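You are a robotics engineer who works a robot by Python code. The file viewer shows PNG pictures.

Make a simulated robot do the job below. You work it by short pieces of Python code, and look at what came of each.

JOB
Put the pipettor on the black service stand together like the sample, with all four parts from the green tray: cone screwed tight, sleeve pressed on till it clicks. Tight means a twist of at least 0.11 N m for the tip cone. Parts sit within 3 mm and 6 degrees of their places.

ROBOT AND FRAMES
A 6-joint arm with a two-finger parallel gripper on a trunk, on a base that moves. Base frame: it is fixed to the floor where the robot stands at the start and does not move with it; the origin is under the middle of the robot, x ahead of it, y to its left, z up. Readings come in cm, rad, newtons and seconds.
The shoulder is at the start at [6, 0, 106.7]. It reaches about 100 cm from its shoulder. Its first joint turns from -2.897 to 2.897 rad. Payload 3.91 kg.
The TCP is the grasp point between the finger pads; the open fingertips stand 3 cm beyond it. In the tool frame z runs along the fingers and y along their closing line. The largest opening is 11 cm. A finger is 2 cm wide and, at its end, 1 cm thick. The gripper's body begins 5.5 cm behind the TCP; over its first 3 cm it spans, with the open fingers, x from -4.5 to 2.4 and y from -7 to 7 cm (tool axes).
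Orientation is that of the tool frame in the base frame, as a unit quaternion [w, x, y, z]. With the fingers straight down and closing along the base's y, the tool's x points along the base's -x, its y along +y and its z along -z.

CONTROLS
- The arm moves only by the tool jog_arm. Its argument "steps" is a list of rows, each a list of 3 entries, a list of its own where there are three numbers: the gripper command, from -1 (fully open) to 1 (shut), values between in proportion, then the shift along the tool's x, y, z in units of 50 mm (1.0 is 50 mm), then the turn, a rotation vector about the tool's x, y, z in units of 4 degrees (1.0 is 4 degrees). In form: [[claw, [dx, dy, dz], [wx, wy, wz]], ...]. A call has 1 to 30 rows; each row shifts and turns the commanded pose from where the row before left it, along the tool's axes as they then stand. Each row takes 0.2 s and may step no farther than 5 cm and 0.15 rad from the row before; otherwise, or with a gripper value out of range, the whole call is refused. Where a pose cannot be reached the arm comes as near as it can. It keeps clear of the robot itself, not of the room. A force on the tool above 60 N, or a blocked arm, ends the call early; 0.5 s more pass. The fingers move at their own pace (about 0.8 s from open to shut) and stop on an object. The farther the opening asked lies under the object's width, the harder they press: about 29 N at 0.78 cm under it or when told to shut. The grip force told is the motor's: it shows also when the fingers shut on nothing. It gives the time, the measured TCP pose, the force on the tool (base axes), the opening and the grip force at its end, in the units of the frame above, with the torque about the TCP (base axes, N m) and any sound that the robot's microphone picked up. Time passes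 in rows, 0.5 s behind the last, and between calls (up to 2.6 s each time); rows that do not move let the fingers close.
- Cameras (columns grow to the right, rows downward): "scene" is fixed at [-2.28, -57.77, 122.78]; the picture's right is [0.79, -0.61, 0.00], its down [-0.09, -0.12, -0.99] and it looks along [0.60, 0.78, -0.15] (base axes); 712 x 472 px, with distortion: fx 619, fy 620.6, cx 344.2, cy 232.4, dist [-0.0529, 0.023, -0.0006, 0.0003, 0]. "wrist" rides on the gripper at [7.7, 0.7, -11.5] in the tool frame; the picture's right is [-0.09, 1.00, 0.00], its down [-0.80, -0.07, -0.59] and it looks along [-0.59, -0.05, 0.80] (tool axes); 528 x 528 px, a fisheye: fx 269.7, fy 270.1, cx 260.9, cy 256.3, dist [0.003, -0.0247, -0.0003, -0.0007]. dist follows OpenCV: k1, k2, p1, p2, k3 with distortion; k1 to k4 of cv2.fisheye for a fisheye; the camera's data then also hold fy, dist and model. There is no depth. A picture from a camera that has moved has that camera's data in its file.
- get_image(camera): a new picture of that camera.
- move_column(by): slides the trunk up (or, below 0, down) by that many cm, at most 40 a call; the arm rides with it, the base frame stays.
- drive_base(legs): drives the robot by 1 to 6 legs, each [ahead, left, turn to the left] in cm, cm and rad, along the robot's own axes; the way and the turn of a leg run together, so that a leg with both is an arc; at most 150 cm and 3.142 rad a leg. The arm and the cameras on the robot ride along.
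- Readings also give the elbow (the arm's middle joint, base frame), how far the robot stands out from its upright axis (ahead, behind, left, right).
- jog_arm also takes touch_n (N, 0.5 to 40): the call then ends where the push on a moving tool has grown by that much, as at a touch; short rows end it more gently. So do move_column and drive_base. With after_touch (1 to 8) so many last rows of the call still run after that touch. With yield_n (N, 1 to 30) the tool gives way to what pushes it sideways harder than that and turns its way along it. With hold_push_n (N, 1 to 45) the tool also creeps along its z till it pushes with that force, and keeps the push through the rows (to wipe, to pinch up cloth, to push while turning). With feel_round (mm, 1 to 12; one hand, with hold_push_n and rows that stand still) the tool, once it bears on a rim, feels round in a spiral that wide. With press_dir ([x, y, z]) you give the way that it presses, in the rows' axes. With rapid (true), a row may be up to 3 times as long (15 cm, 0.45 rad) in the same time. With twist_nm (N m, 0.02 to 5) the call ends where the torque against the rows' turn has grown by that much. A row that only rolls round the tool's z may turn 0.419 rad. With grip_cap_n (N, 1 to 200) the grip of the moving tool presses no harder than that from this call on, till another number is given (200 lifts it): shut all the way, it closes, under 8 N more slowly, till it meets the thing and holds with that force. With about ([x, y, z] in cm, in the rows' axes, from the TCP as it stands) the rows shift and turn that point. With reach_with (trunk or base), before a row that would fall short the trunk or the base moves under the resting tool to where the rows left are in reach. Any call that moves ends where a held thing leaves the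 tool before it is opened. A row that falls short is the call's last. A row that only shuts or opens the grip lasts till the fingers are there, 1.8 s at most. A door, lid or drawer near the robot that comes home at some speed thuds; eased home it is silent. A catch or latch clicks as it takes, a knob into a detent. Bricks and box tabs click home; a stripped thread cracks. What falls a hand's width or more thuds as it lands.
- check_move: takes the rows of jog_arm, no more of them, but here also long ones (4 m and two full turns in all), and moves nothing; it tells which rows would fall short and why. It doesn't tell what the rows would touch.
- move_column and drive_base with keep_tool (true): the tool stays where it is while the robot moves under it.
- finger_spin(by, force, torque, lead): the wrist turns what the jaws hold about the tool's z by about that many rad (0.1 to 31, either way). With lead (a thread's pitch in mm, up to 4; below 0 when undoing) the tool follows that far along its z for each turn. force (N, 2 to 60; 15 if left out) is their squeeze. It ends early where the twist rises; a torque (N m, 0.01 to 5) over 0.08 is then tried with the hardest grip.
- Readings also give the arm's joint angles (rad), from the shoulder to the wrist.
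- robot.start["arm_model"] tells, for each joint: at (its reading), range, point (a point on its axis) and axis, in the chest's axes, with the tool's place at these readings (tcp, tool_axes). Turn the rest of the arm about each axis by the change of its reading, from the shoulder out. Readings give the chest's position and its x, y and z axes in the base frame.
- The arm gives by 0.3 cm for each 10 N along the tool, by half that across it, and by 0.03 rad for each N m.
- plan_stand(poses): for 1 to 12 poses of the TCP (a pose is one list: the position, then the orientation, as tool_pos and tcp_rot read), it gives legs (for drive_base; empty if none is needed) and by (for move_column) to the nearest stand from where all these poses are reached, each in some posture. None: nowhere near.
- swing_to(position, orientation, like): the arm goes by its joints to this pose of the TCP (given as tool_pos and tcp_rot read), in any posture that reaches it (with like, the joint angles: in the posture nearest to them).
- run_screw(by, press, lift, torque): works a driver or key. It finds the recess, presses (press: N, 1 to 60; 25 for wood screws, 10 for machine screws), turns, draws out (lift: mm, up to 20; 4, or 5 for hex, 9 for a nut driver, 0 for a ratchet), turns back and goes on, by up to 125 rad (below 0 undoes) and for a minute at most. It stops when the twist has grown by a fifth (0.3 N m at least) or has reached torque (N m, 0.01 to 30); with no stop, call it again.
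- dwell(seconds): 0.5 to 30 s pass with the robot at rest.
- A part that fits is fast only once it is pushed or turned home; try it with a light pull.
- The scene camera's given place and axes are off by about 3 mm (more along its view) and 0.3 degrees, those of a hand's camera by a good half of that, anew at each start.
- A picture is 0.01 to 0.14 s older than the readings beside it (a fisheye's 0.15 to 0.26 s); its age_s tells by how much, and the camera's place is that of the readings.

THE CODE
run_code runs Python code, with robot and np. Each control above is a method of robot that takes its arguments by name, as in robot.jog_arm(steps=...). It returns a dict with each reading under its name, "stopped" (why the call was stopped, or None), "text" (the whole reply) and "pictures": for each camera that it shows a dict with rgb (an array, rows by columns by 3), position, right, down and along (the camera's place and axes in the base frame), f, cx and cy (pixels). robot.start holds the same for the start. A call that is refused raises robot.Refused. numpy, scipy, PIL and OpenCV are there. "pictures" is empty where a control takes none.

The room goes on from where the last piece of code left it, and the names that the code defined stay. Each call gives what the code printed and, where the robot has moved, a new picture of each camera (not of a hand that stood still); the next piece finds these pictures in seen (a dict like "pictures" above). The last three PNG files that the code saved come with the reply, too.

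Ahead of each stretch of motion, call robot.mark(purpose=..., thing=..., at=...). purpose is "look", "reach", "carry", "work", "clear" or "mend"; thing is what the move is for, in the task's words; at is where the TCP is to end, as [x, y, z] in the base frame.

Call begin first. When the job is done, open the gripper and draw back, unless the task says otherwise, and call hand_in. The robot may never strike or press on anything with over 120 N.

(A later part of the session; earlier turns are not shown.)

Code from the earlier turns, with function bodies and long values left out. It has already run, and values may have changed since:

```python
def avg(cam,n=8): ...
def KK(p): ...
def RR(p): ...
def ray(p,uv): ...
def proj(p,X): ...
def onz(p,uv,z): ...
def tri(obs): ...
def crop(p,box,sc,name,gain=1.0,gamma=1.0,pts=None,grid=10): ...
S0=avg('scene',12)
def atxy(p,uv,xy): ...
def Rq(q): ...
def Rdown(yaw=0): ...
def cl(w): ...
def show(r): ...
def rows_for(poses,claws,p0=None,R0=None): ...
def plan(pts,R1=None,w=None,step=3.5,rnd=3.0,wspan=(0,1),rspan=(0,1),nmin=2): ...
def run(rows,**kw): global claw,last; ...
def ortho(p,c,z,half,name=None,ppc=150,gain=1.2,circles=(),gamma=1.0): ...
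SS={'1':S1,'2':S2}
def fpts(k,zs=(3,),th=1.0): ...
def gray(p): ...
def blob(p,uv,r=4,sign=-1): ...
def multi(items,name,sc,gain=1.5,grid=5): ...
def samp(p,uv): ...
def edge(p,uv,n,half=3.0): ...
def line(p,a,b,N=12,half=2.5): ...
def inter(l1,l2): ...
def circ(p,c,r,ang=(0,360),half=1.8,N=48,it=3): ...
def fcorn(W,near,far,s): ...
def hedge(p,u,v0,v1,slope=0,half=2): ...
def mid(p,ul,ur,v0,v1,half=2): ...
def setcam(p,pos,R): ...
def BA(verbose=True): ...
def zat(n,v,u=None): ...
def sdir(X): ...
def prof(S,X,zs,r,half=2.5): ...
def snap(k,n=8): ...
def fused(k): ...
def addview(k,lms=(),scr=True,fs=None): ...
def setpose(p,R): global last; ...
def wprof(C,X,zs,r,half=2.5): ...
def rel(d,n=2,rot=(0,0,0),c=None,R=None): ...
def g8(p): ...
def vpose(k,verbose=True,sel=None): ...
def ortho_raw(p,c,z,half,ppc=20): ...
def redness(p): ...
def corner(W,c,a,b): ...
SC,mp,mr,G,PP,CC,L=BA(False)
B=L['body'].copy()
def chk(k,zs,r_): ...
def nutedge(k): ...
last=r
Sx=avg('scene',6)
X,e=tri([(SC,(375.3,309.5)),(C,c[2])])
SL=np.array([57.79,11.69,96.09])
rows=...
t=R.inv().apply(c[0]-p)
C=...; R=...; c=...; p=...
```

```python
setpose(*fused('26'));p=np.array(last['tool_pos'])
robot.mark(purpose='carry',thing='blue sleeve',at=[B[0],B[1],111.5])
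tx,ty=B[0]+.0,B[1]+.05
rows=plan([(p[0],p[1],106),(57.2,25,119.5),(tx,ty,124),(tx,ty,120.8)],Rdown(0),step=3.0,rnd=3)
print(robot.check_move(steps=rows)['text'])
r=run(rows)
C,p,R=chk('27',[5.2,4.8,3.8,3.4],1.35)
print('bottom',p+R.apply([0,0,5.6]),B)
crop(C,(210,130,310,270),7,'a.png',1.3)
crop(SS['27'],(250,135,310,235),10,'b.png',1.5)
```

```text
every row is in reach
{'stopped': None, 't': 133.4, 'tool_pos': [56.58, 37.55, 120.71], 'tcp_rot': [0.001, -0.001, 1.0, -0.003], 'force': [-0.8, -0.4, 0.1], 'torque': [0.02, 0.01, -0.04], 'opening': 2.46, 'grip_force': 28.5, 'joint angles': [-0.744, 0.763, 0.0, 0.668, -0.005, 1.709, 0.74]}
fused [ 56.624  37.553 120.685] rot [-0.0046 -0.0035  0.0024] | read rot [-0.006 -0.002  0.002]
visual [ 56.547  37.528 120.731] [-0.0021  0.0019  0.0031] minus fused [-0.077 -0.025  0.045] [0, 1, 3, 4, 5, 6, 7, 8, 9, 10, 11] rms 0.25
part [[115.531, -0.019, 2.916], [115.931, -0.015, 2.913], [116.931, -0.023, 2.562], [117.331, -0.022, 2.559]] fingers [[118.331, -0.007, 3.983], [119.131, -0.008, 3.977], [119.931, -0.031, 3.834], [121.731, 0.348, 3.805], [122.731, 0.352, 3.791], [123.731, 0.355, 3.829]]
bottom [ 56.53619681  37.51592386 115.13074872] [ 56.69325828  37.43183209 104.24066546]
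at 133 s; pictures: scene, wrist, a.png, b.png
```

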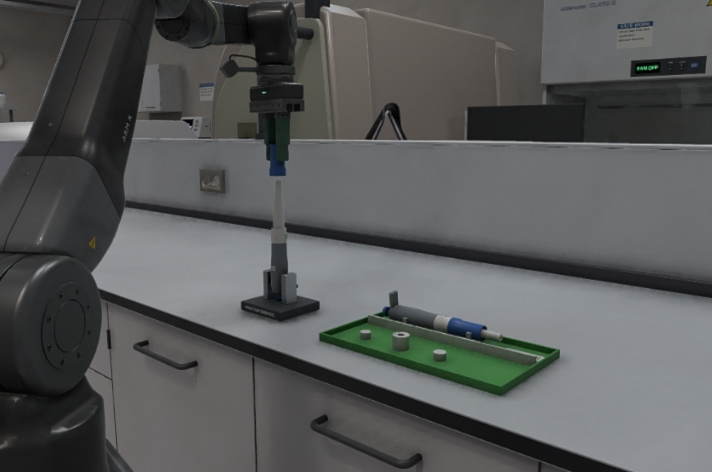

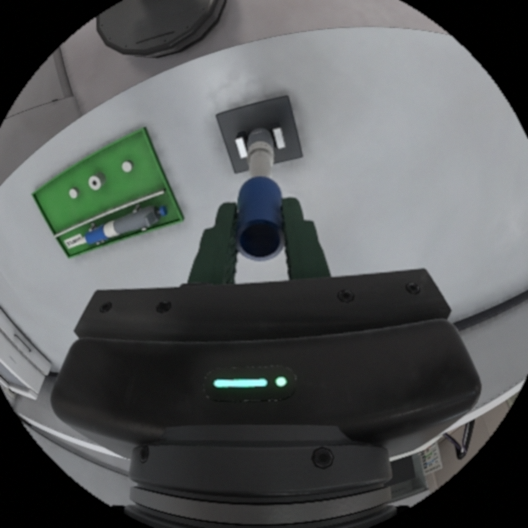

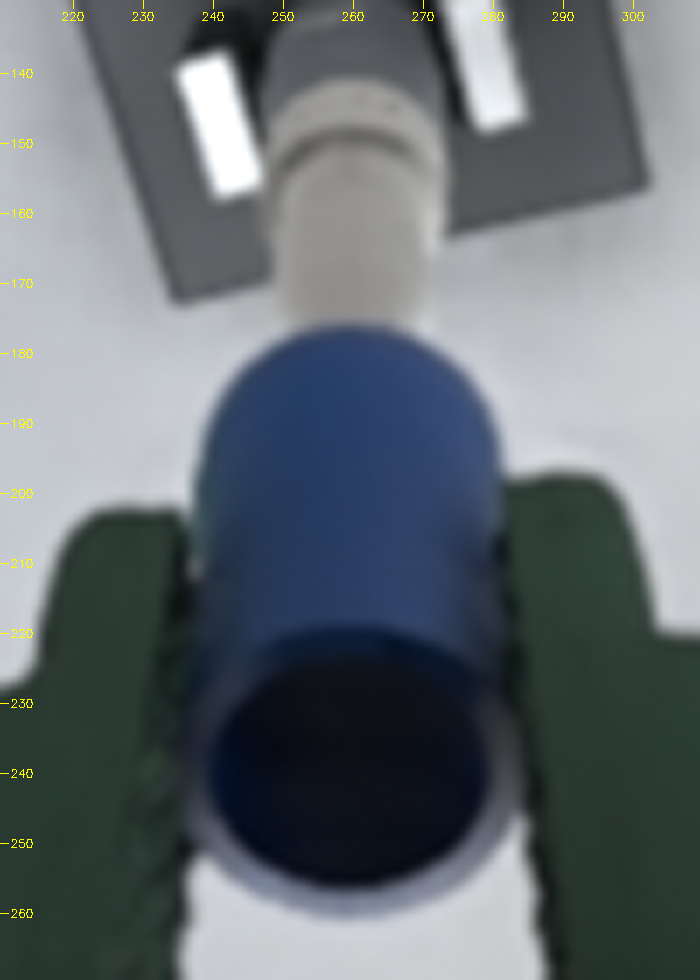

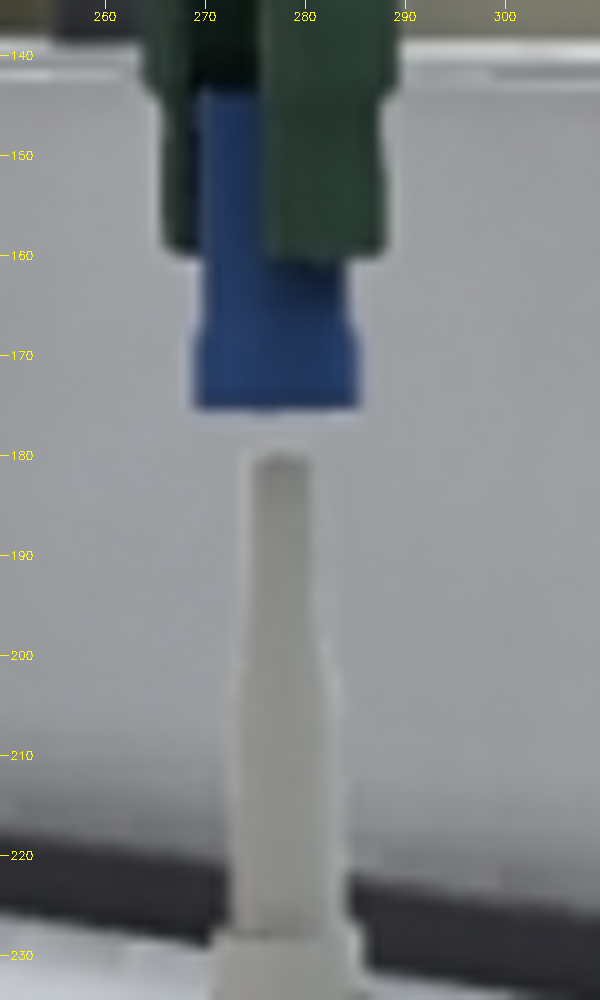

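```python
print('bottom z',zat('body',175.3))
rows=rel([0.0,-0.05,-1.0],2,R=Rdown())+rel([0,0,-7.0],14,R=Rdown())+rel([0,0,-1.65],11,R=Rdown())
r=run(rows,touch_n=6);print(r['text'])
C,p,R=chk('28',[5.2,4.8,3.8,3.4],1.35)
print('bottom',p+R.apply([0,0,5.6]),B)
crop(C,(210,150,310,290),7,'a.png',1.3)
crop(SS['28'],(250,165,310,255),11,'b.png',1.5)
```

```text
bottom z 115.04
{'stopped': "stopped in row 27: the force on the tool changed by as much as was asked; the commanded pose now lies on the row's line, as far along as the tool got", 't': 139.6, 'tool_pos': [56.58, 37.6, 111.31], 'tcp_rot': [-0.001, -0.001, 1.0, -0.002], 'force': [0.0, 2.0, -1.5], 'torque': [0.15, 0.08, -0.06], 'opening': 2.46, 'grip_force': 28.3, 'joint angles': [-0.742, 0.792, 0.0, 0.876, 0.0, 1.471, 0.74], 'heard': 'snap'}
t: 139.6
tool_pos: [56.58, 37.6, 111.31]
tcp_rot: [-0.001, -0.001, 1.0, -0.002]
force: [0.0, 2.0, -1.5]
torque: [0.15, 0.08, -0.06]
opening: 2.46
grip_force: 28.3
joint angles: [-0.742, 0.792, 0.0, 0.876, 0.0, 1.471, 0.74]
elbow: [25.99, 18.47, 140.63]
joints allow a turn about the tool's z of: [2.269, -3.665]
trunk travel left (down, up): [-48.3, 5.7]
robot x, y, heading: [0.3, 0.34, -0.002]
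stands out: [61.7, 28.0, 47.3, 28.0]
chest position: [0.14, 0.27, 106.71]
chest axes: [[1.0, 0.0, -0.0015], [0.0, 1.0, -0.0017], [0.0015, 0.0017, 1.0]]
heard: snap
stopped in row 27: the force on the tool changed by as much as was asked; the commanded pose now lies on the row's line, as far along as the tool got
fused [ 56.636  37.557 111.262] rot [-0.0007 -0.0005  0.0016] | read rot [-0.004  0.002  0.002]
visual [ 56.619  37.451 111.416] [-0.0014 -0.0001  0.0026] minus fused [-0.018 -0.105  0.154] [0, 1, 3, 4, 5, 6, 7, 8, 9, 10, 11] rms 0.12
part [[106.216, -0.026, 3.135], [106.616, -0.08, 3.01], [107.616, 0.004, 2.511], [108.016, 0.007, 2.521]] fingers [[109.016, 0.027, 3.943], [109.816, 0.022, 3.94], [110.616, 0.033, 3.79], [112.416, 0.009, 4.509], [113.416, 0.043, 4.452], [114.416, 0.009, 4.556]]
bottom [ 56.61941215  37.44366456 105.81582285] [ 56.69325828  37.43183209 104.24066546]
at 140 s; pictures: scene, wrist, a.png, b.png
```

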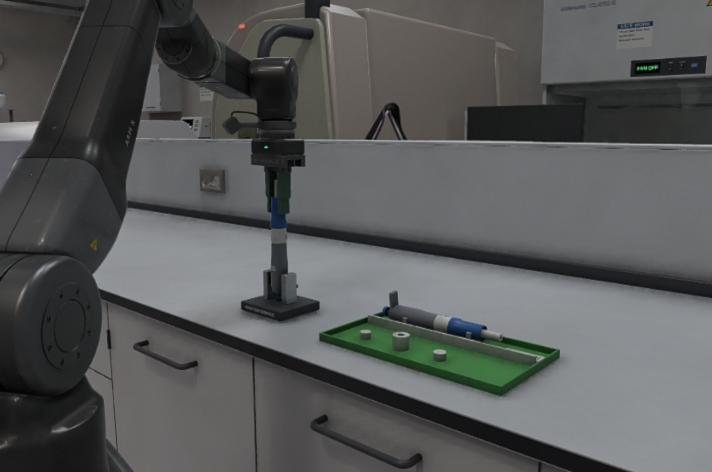

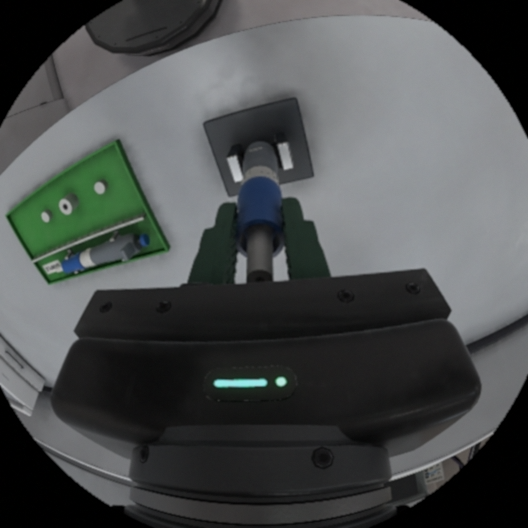

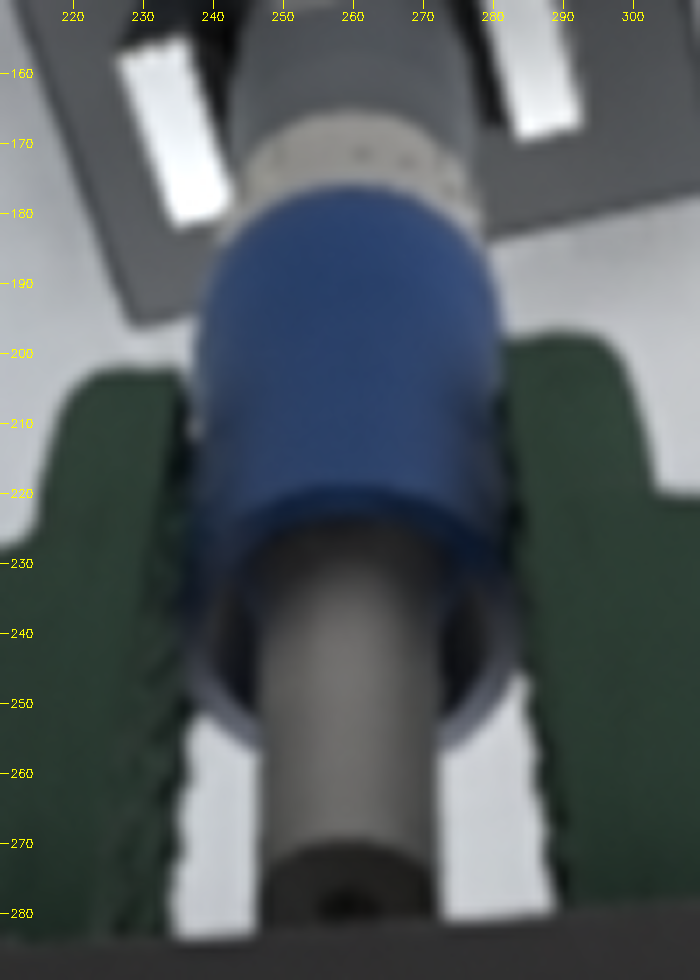

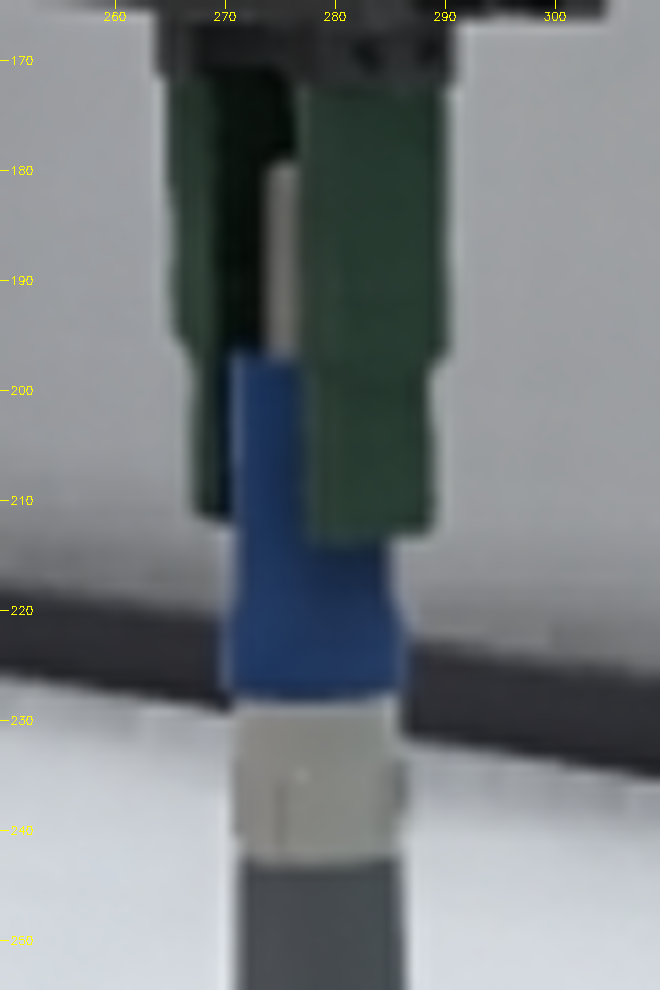

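```python
robot.mark(purpose='work',thing='blue sleeve',at=[B[0],B[1],111.4])
r=run(rel([0,0,0.09],3,R=Rdown())+[[1,[0,0,0],[0,0,0]]]*3);print(r['text'])
snap('29')
def sledge(k): return np.mean([edge(SS[k],(u,228.3),(0,1),2)[0][1] for u in(276,277,278,279,280,281)])
print(sledge('28'),sledge('29'))
multi([(SS['28'],(250,165,310,255)),(SS['29'],(250,165,310,255))],'b.png',11)
```

```text
{'stopped': None, 't': 140.8, 'tool_pos': [56.58, 37.6, 111.31], 'tcp_rot': [-0.001, -0.001, 1.0, -0.001], 'force': [1.9, 2.8, -2.8], 'mean force': [1.57, 1.87, -2.57], 'torque': [0.2, 0.09, -0.04], 'opening': 2.46, 'grip_force': 28.9, 'joint angles': [-0.742, 0.792, 0.0, 0.876, 0.0, 1.47, 0.74]}
t: 140.8
tool_pos: [56.58, 37.6, 111.31]
tcp_rot: [-0.001, -0.001, 1.0, -0.001]
force: [1.9, 2.8, -2.8]
mean force: [1.57, 1.87, -2.57]
torque: [0.2, 0.09, -0.04]
opening: 2.46
grip_force: 28.9
joint angles: [-0.742, 0.792, 0.0, 0.876, 0.0, 1.47, 0.74]
elbow: [25.99, 18.47, 140.63]
joints allow a turn about the tool's z of: [2.269, -3.665]
trunk travel left (down, up): [-48.3, 5.7]
robot x, y, heading: [0.3, 0.34, -0.002]
stands out: [61.7, 28.0, 47.3, 28.0]
chest position: [0.15, 0.28, 106.72]
chest axes: [[1.0, 0.0, -0.0016], [0.0, 1.0, -0.0018], [0.0016, 0.0018, 1.0]]
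fused [ 56.633  37.561 111.268] rot [ 0.0002 -0.0008  0.0011] | read rot [-0.002  0.002  0.002]
228.39294169409845 228.3917435892273
at 141 s; pictures: scene, wrist, b.png
```

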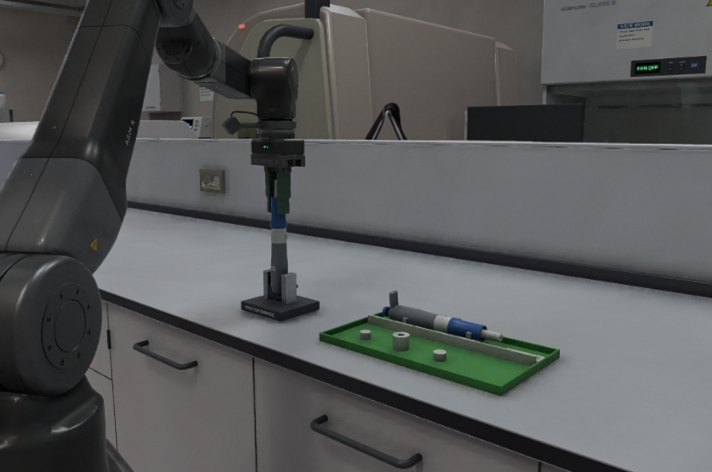

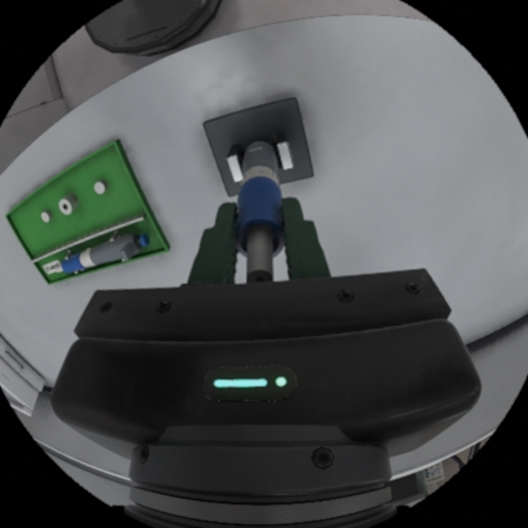

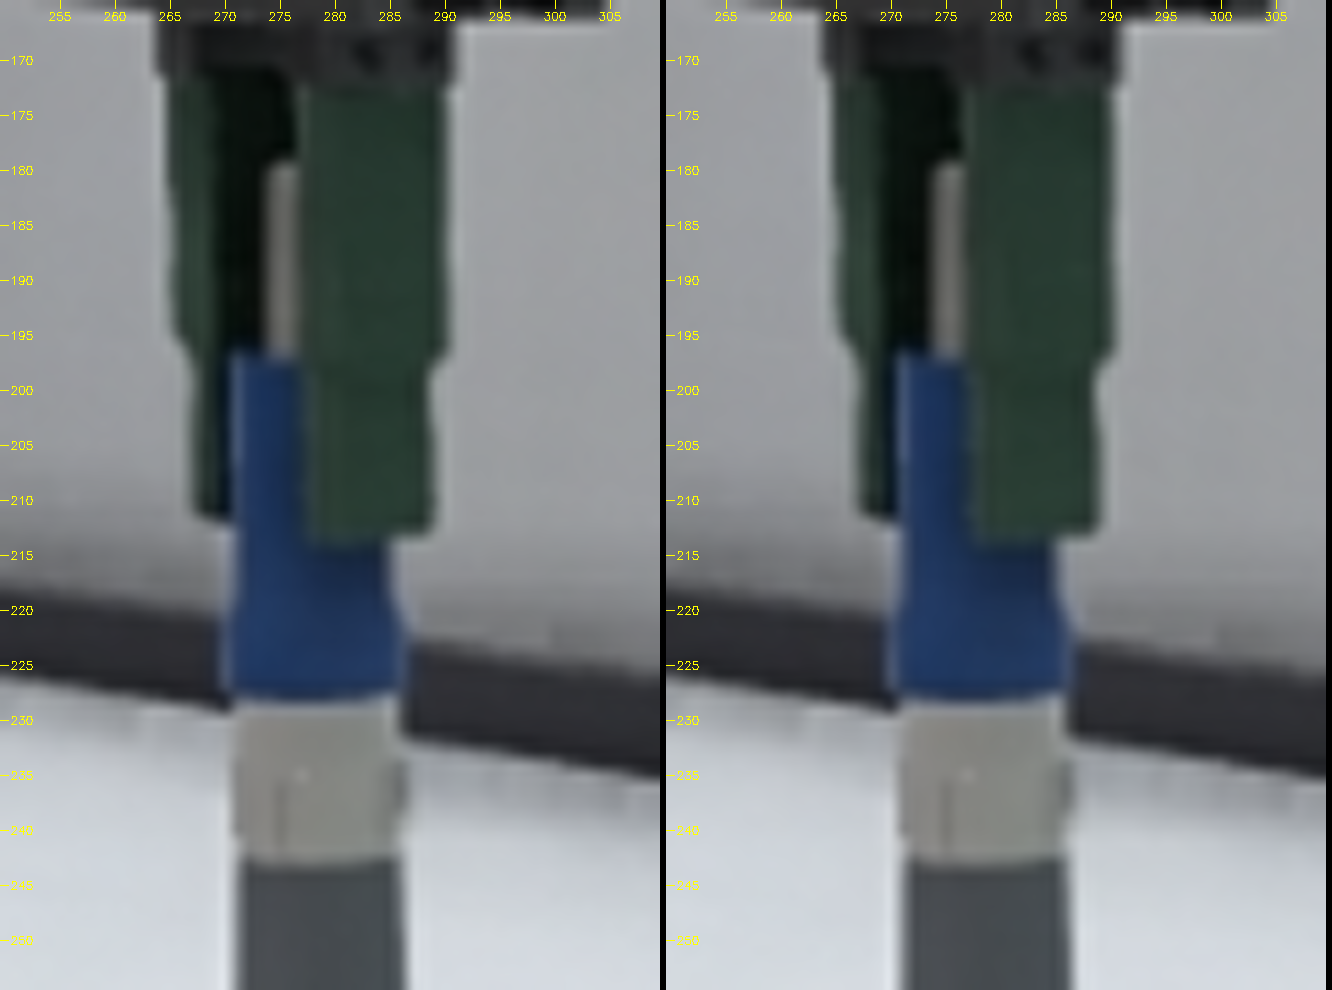

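```python
setpose(*fused('29'));p=np.array(last['tool_pos'])
robot.mark(purpose='clear',thing='pipettor',at=[48,32,126])
r=robot.jog_arm(steps=[[cl(5),[0,0,0],[0,0,0]]]);claw=cl(5);show(r)
assert r['opening']>4
r=run(plan([(p[0],p[1],123),(48,32,126)],Rdown(0),w=11,step=3,rnd=3,wspan=(.1,.8)))
snap('30',10)
S=SS['30']
print('tip',zat('body',180),'sleeve top',zat('body',edge(S,(278,197),(0,1),2)[0][1]-.5),'sleeve bottom edge',sledge('30'),'nut edge',np.mean([edge(S,(u,243),(0,1),1.8)[0][1] for u in range(276,282)]))
a=[onz(CC['8'],u,92.3) for u in[(318.5,201),(364,193),(441,178),(468,174)]];print('sample: tip, sleeve, collar',np.linalg.norm(np.diff(a,axis=0),axis=1).round(2))
multi([(S0,(230,170,330,330)),(S,(230,170,330,330))],'a.png',7)
multi([(S0,(310,275,570,400)),(S,(310,275,570,400))],'b.png',3,gain=1.3,grid=20)
```

```text
{'stopped': None, 't': 141.8, 'tool_pos': [56.65, 37.48, 111.35], 'tcp_rot': [0.001, 0.0, 1.0, -0.003], 'force': [0.7, -0.3, 0.0], 'mean force': [0.86, 1.13, -1.24], 'torque': [-0.01, 0.02, 0.01], 'opening': 4.97, 'grip_force': 0.0, 'joint angles': [-0.742, 0.792, 0.0, 0.876, -0.005, 1.471, 0.744]}
{'stopped': None, 't': 144.7, 'tool_pos': [48.05, 31.91, 126.27], 'tcp_rot': [0.002, 0.0, 1.0, -0.003], 'force': [0.0, -0.1, 0.7], 'torque': [-0.01, 0.0, -0.01], 'opening': 10.97, 'grip_force': 0.0, 'joint angles': [-0.775, 0.492, 0.0, 0.948, -0.007, 1.703, 0.775]}
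fused [ 48.017  31.928 126.241] rot [-0.0075 -0.0033  0.0002] | read rot [-0.006 -0.004  0.   ]
tip 114.21 sleeve top 111.22 sleeve bottom edge 228.39849620897724 nut edge 243.1090208671526
sample: tip, sleeve, collar [3.11 6.2  2.76]
at 145 s; pictures: scene, wrist, a.png, b.png
```

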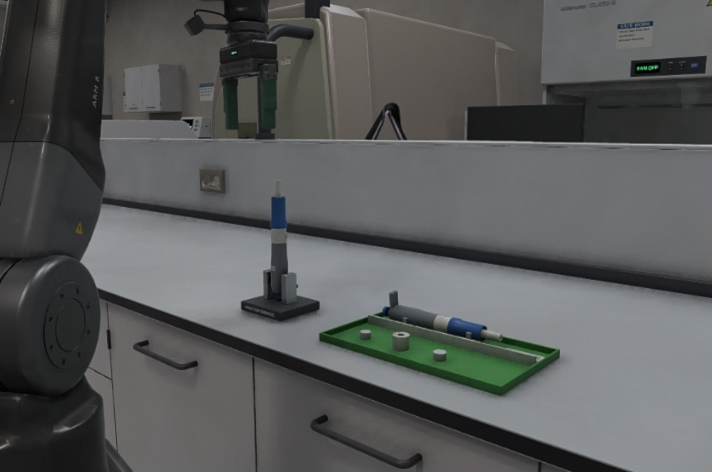

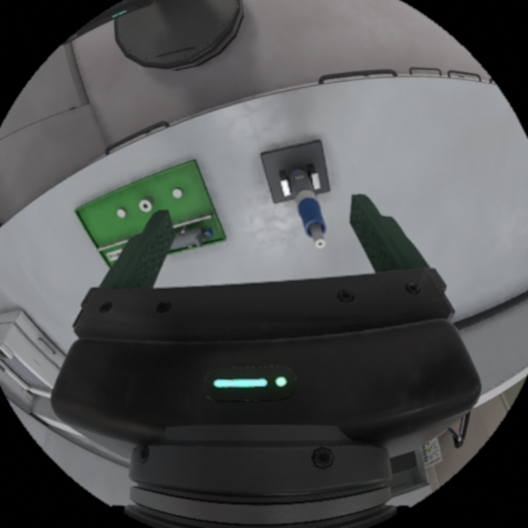

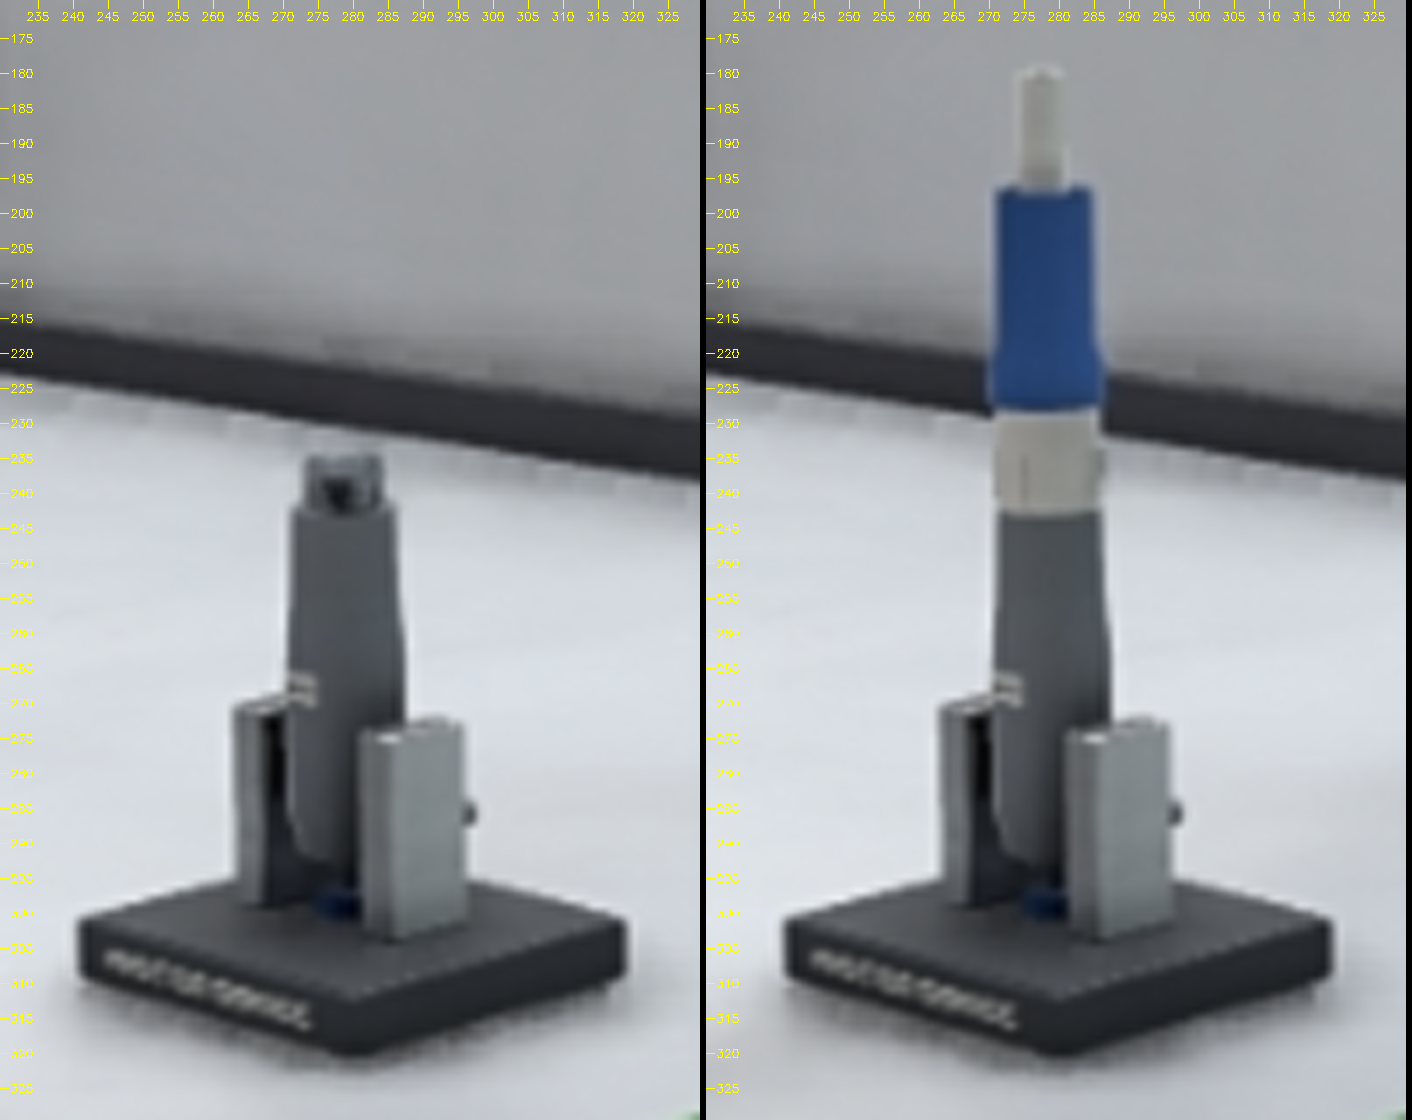

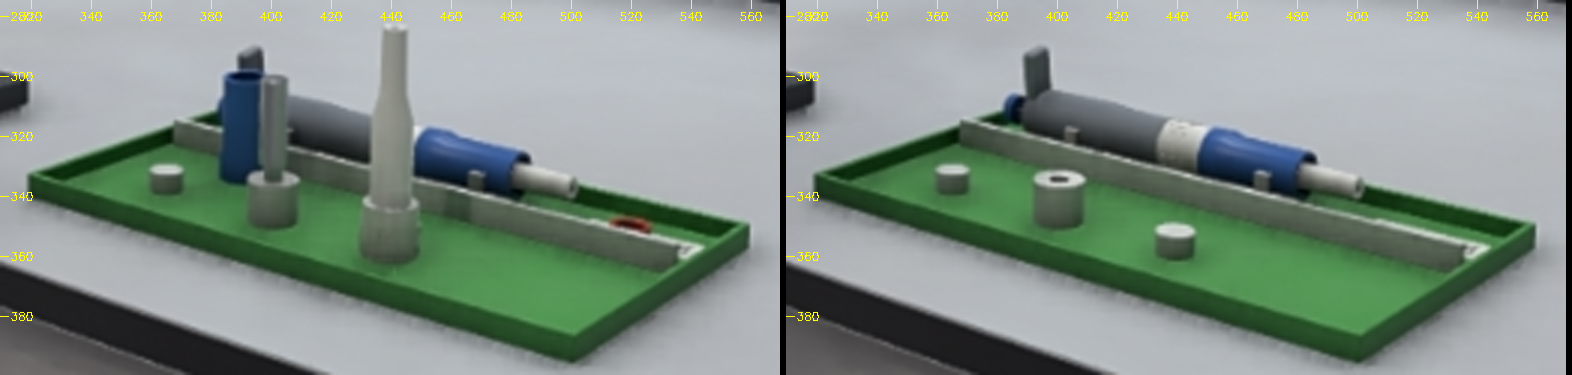

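Request:
hand_in()

```text
Handed in.
```

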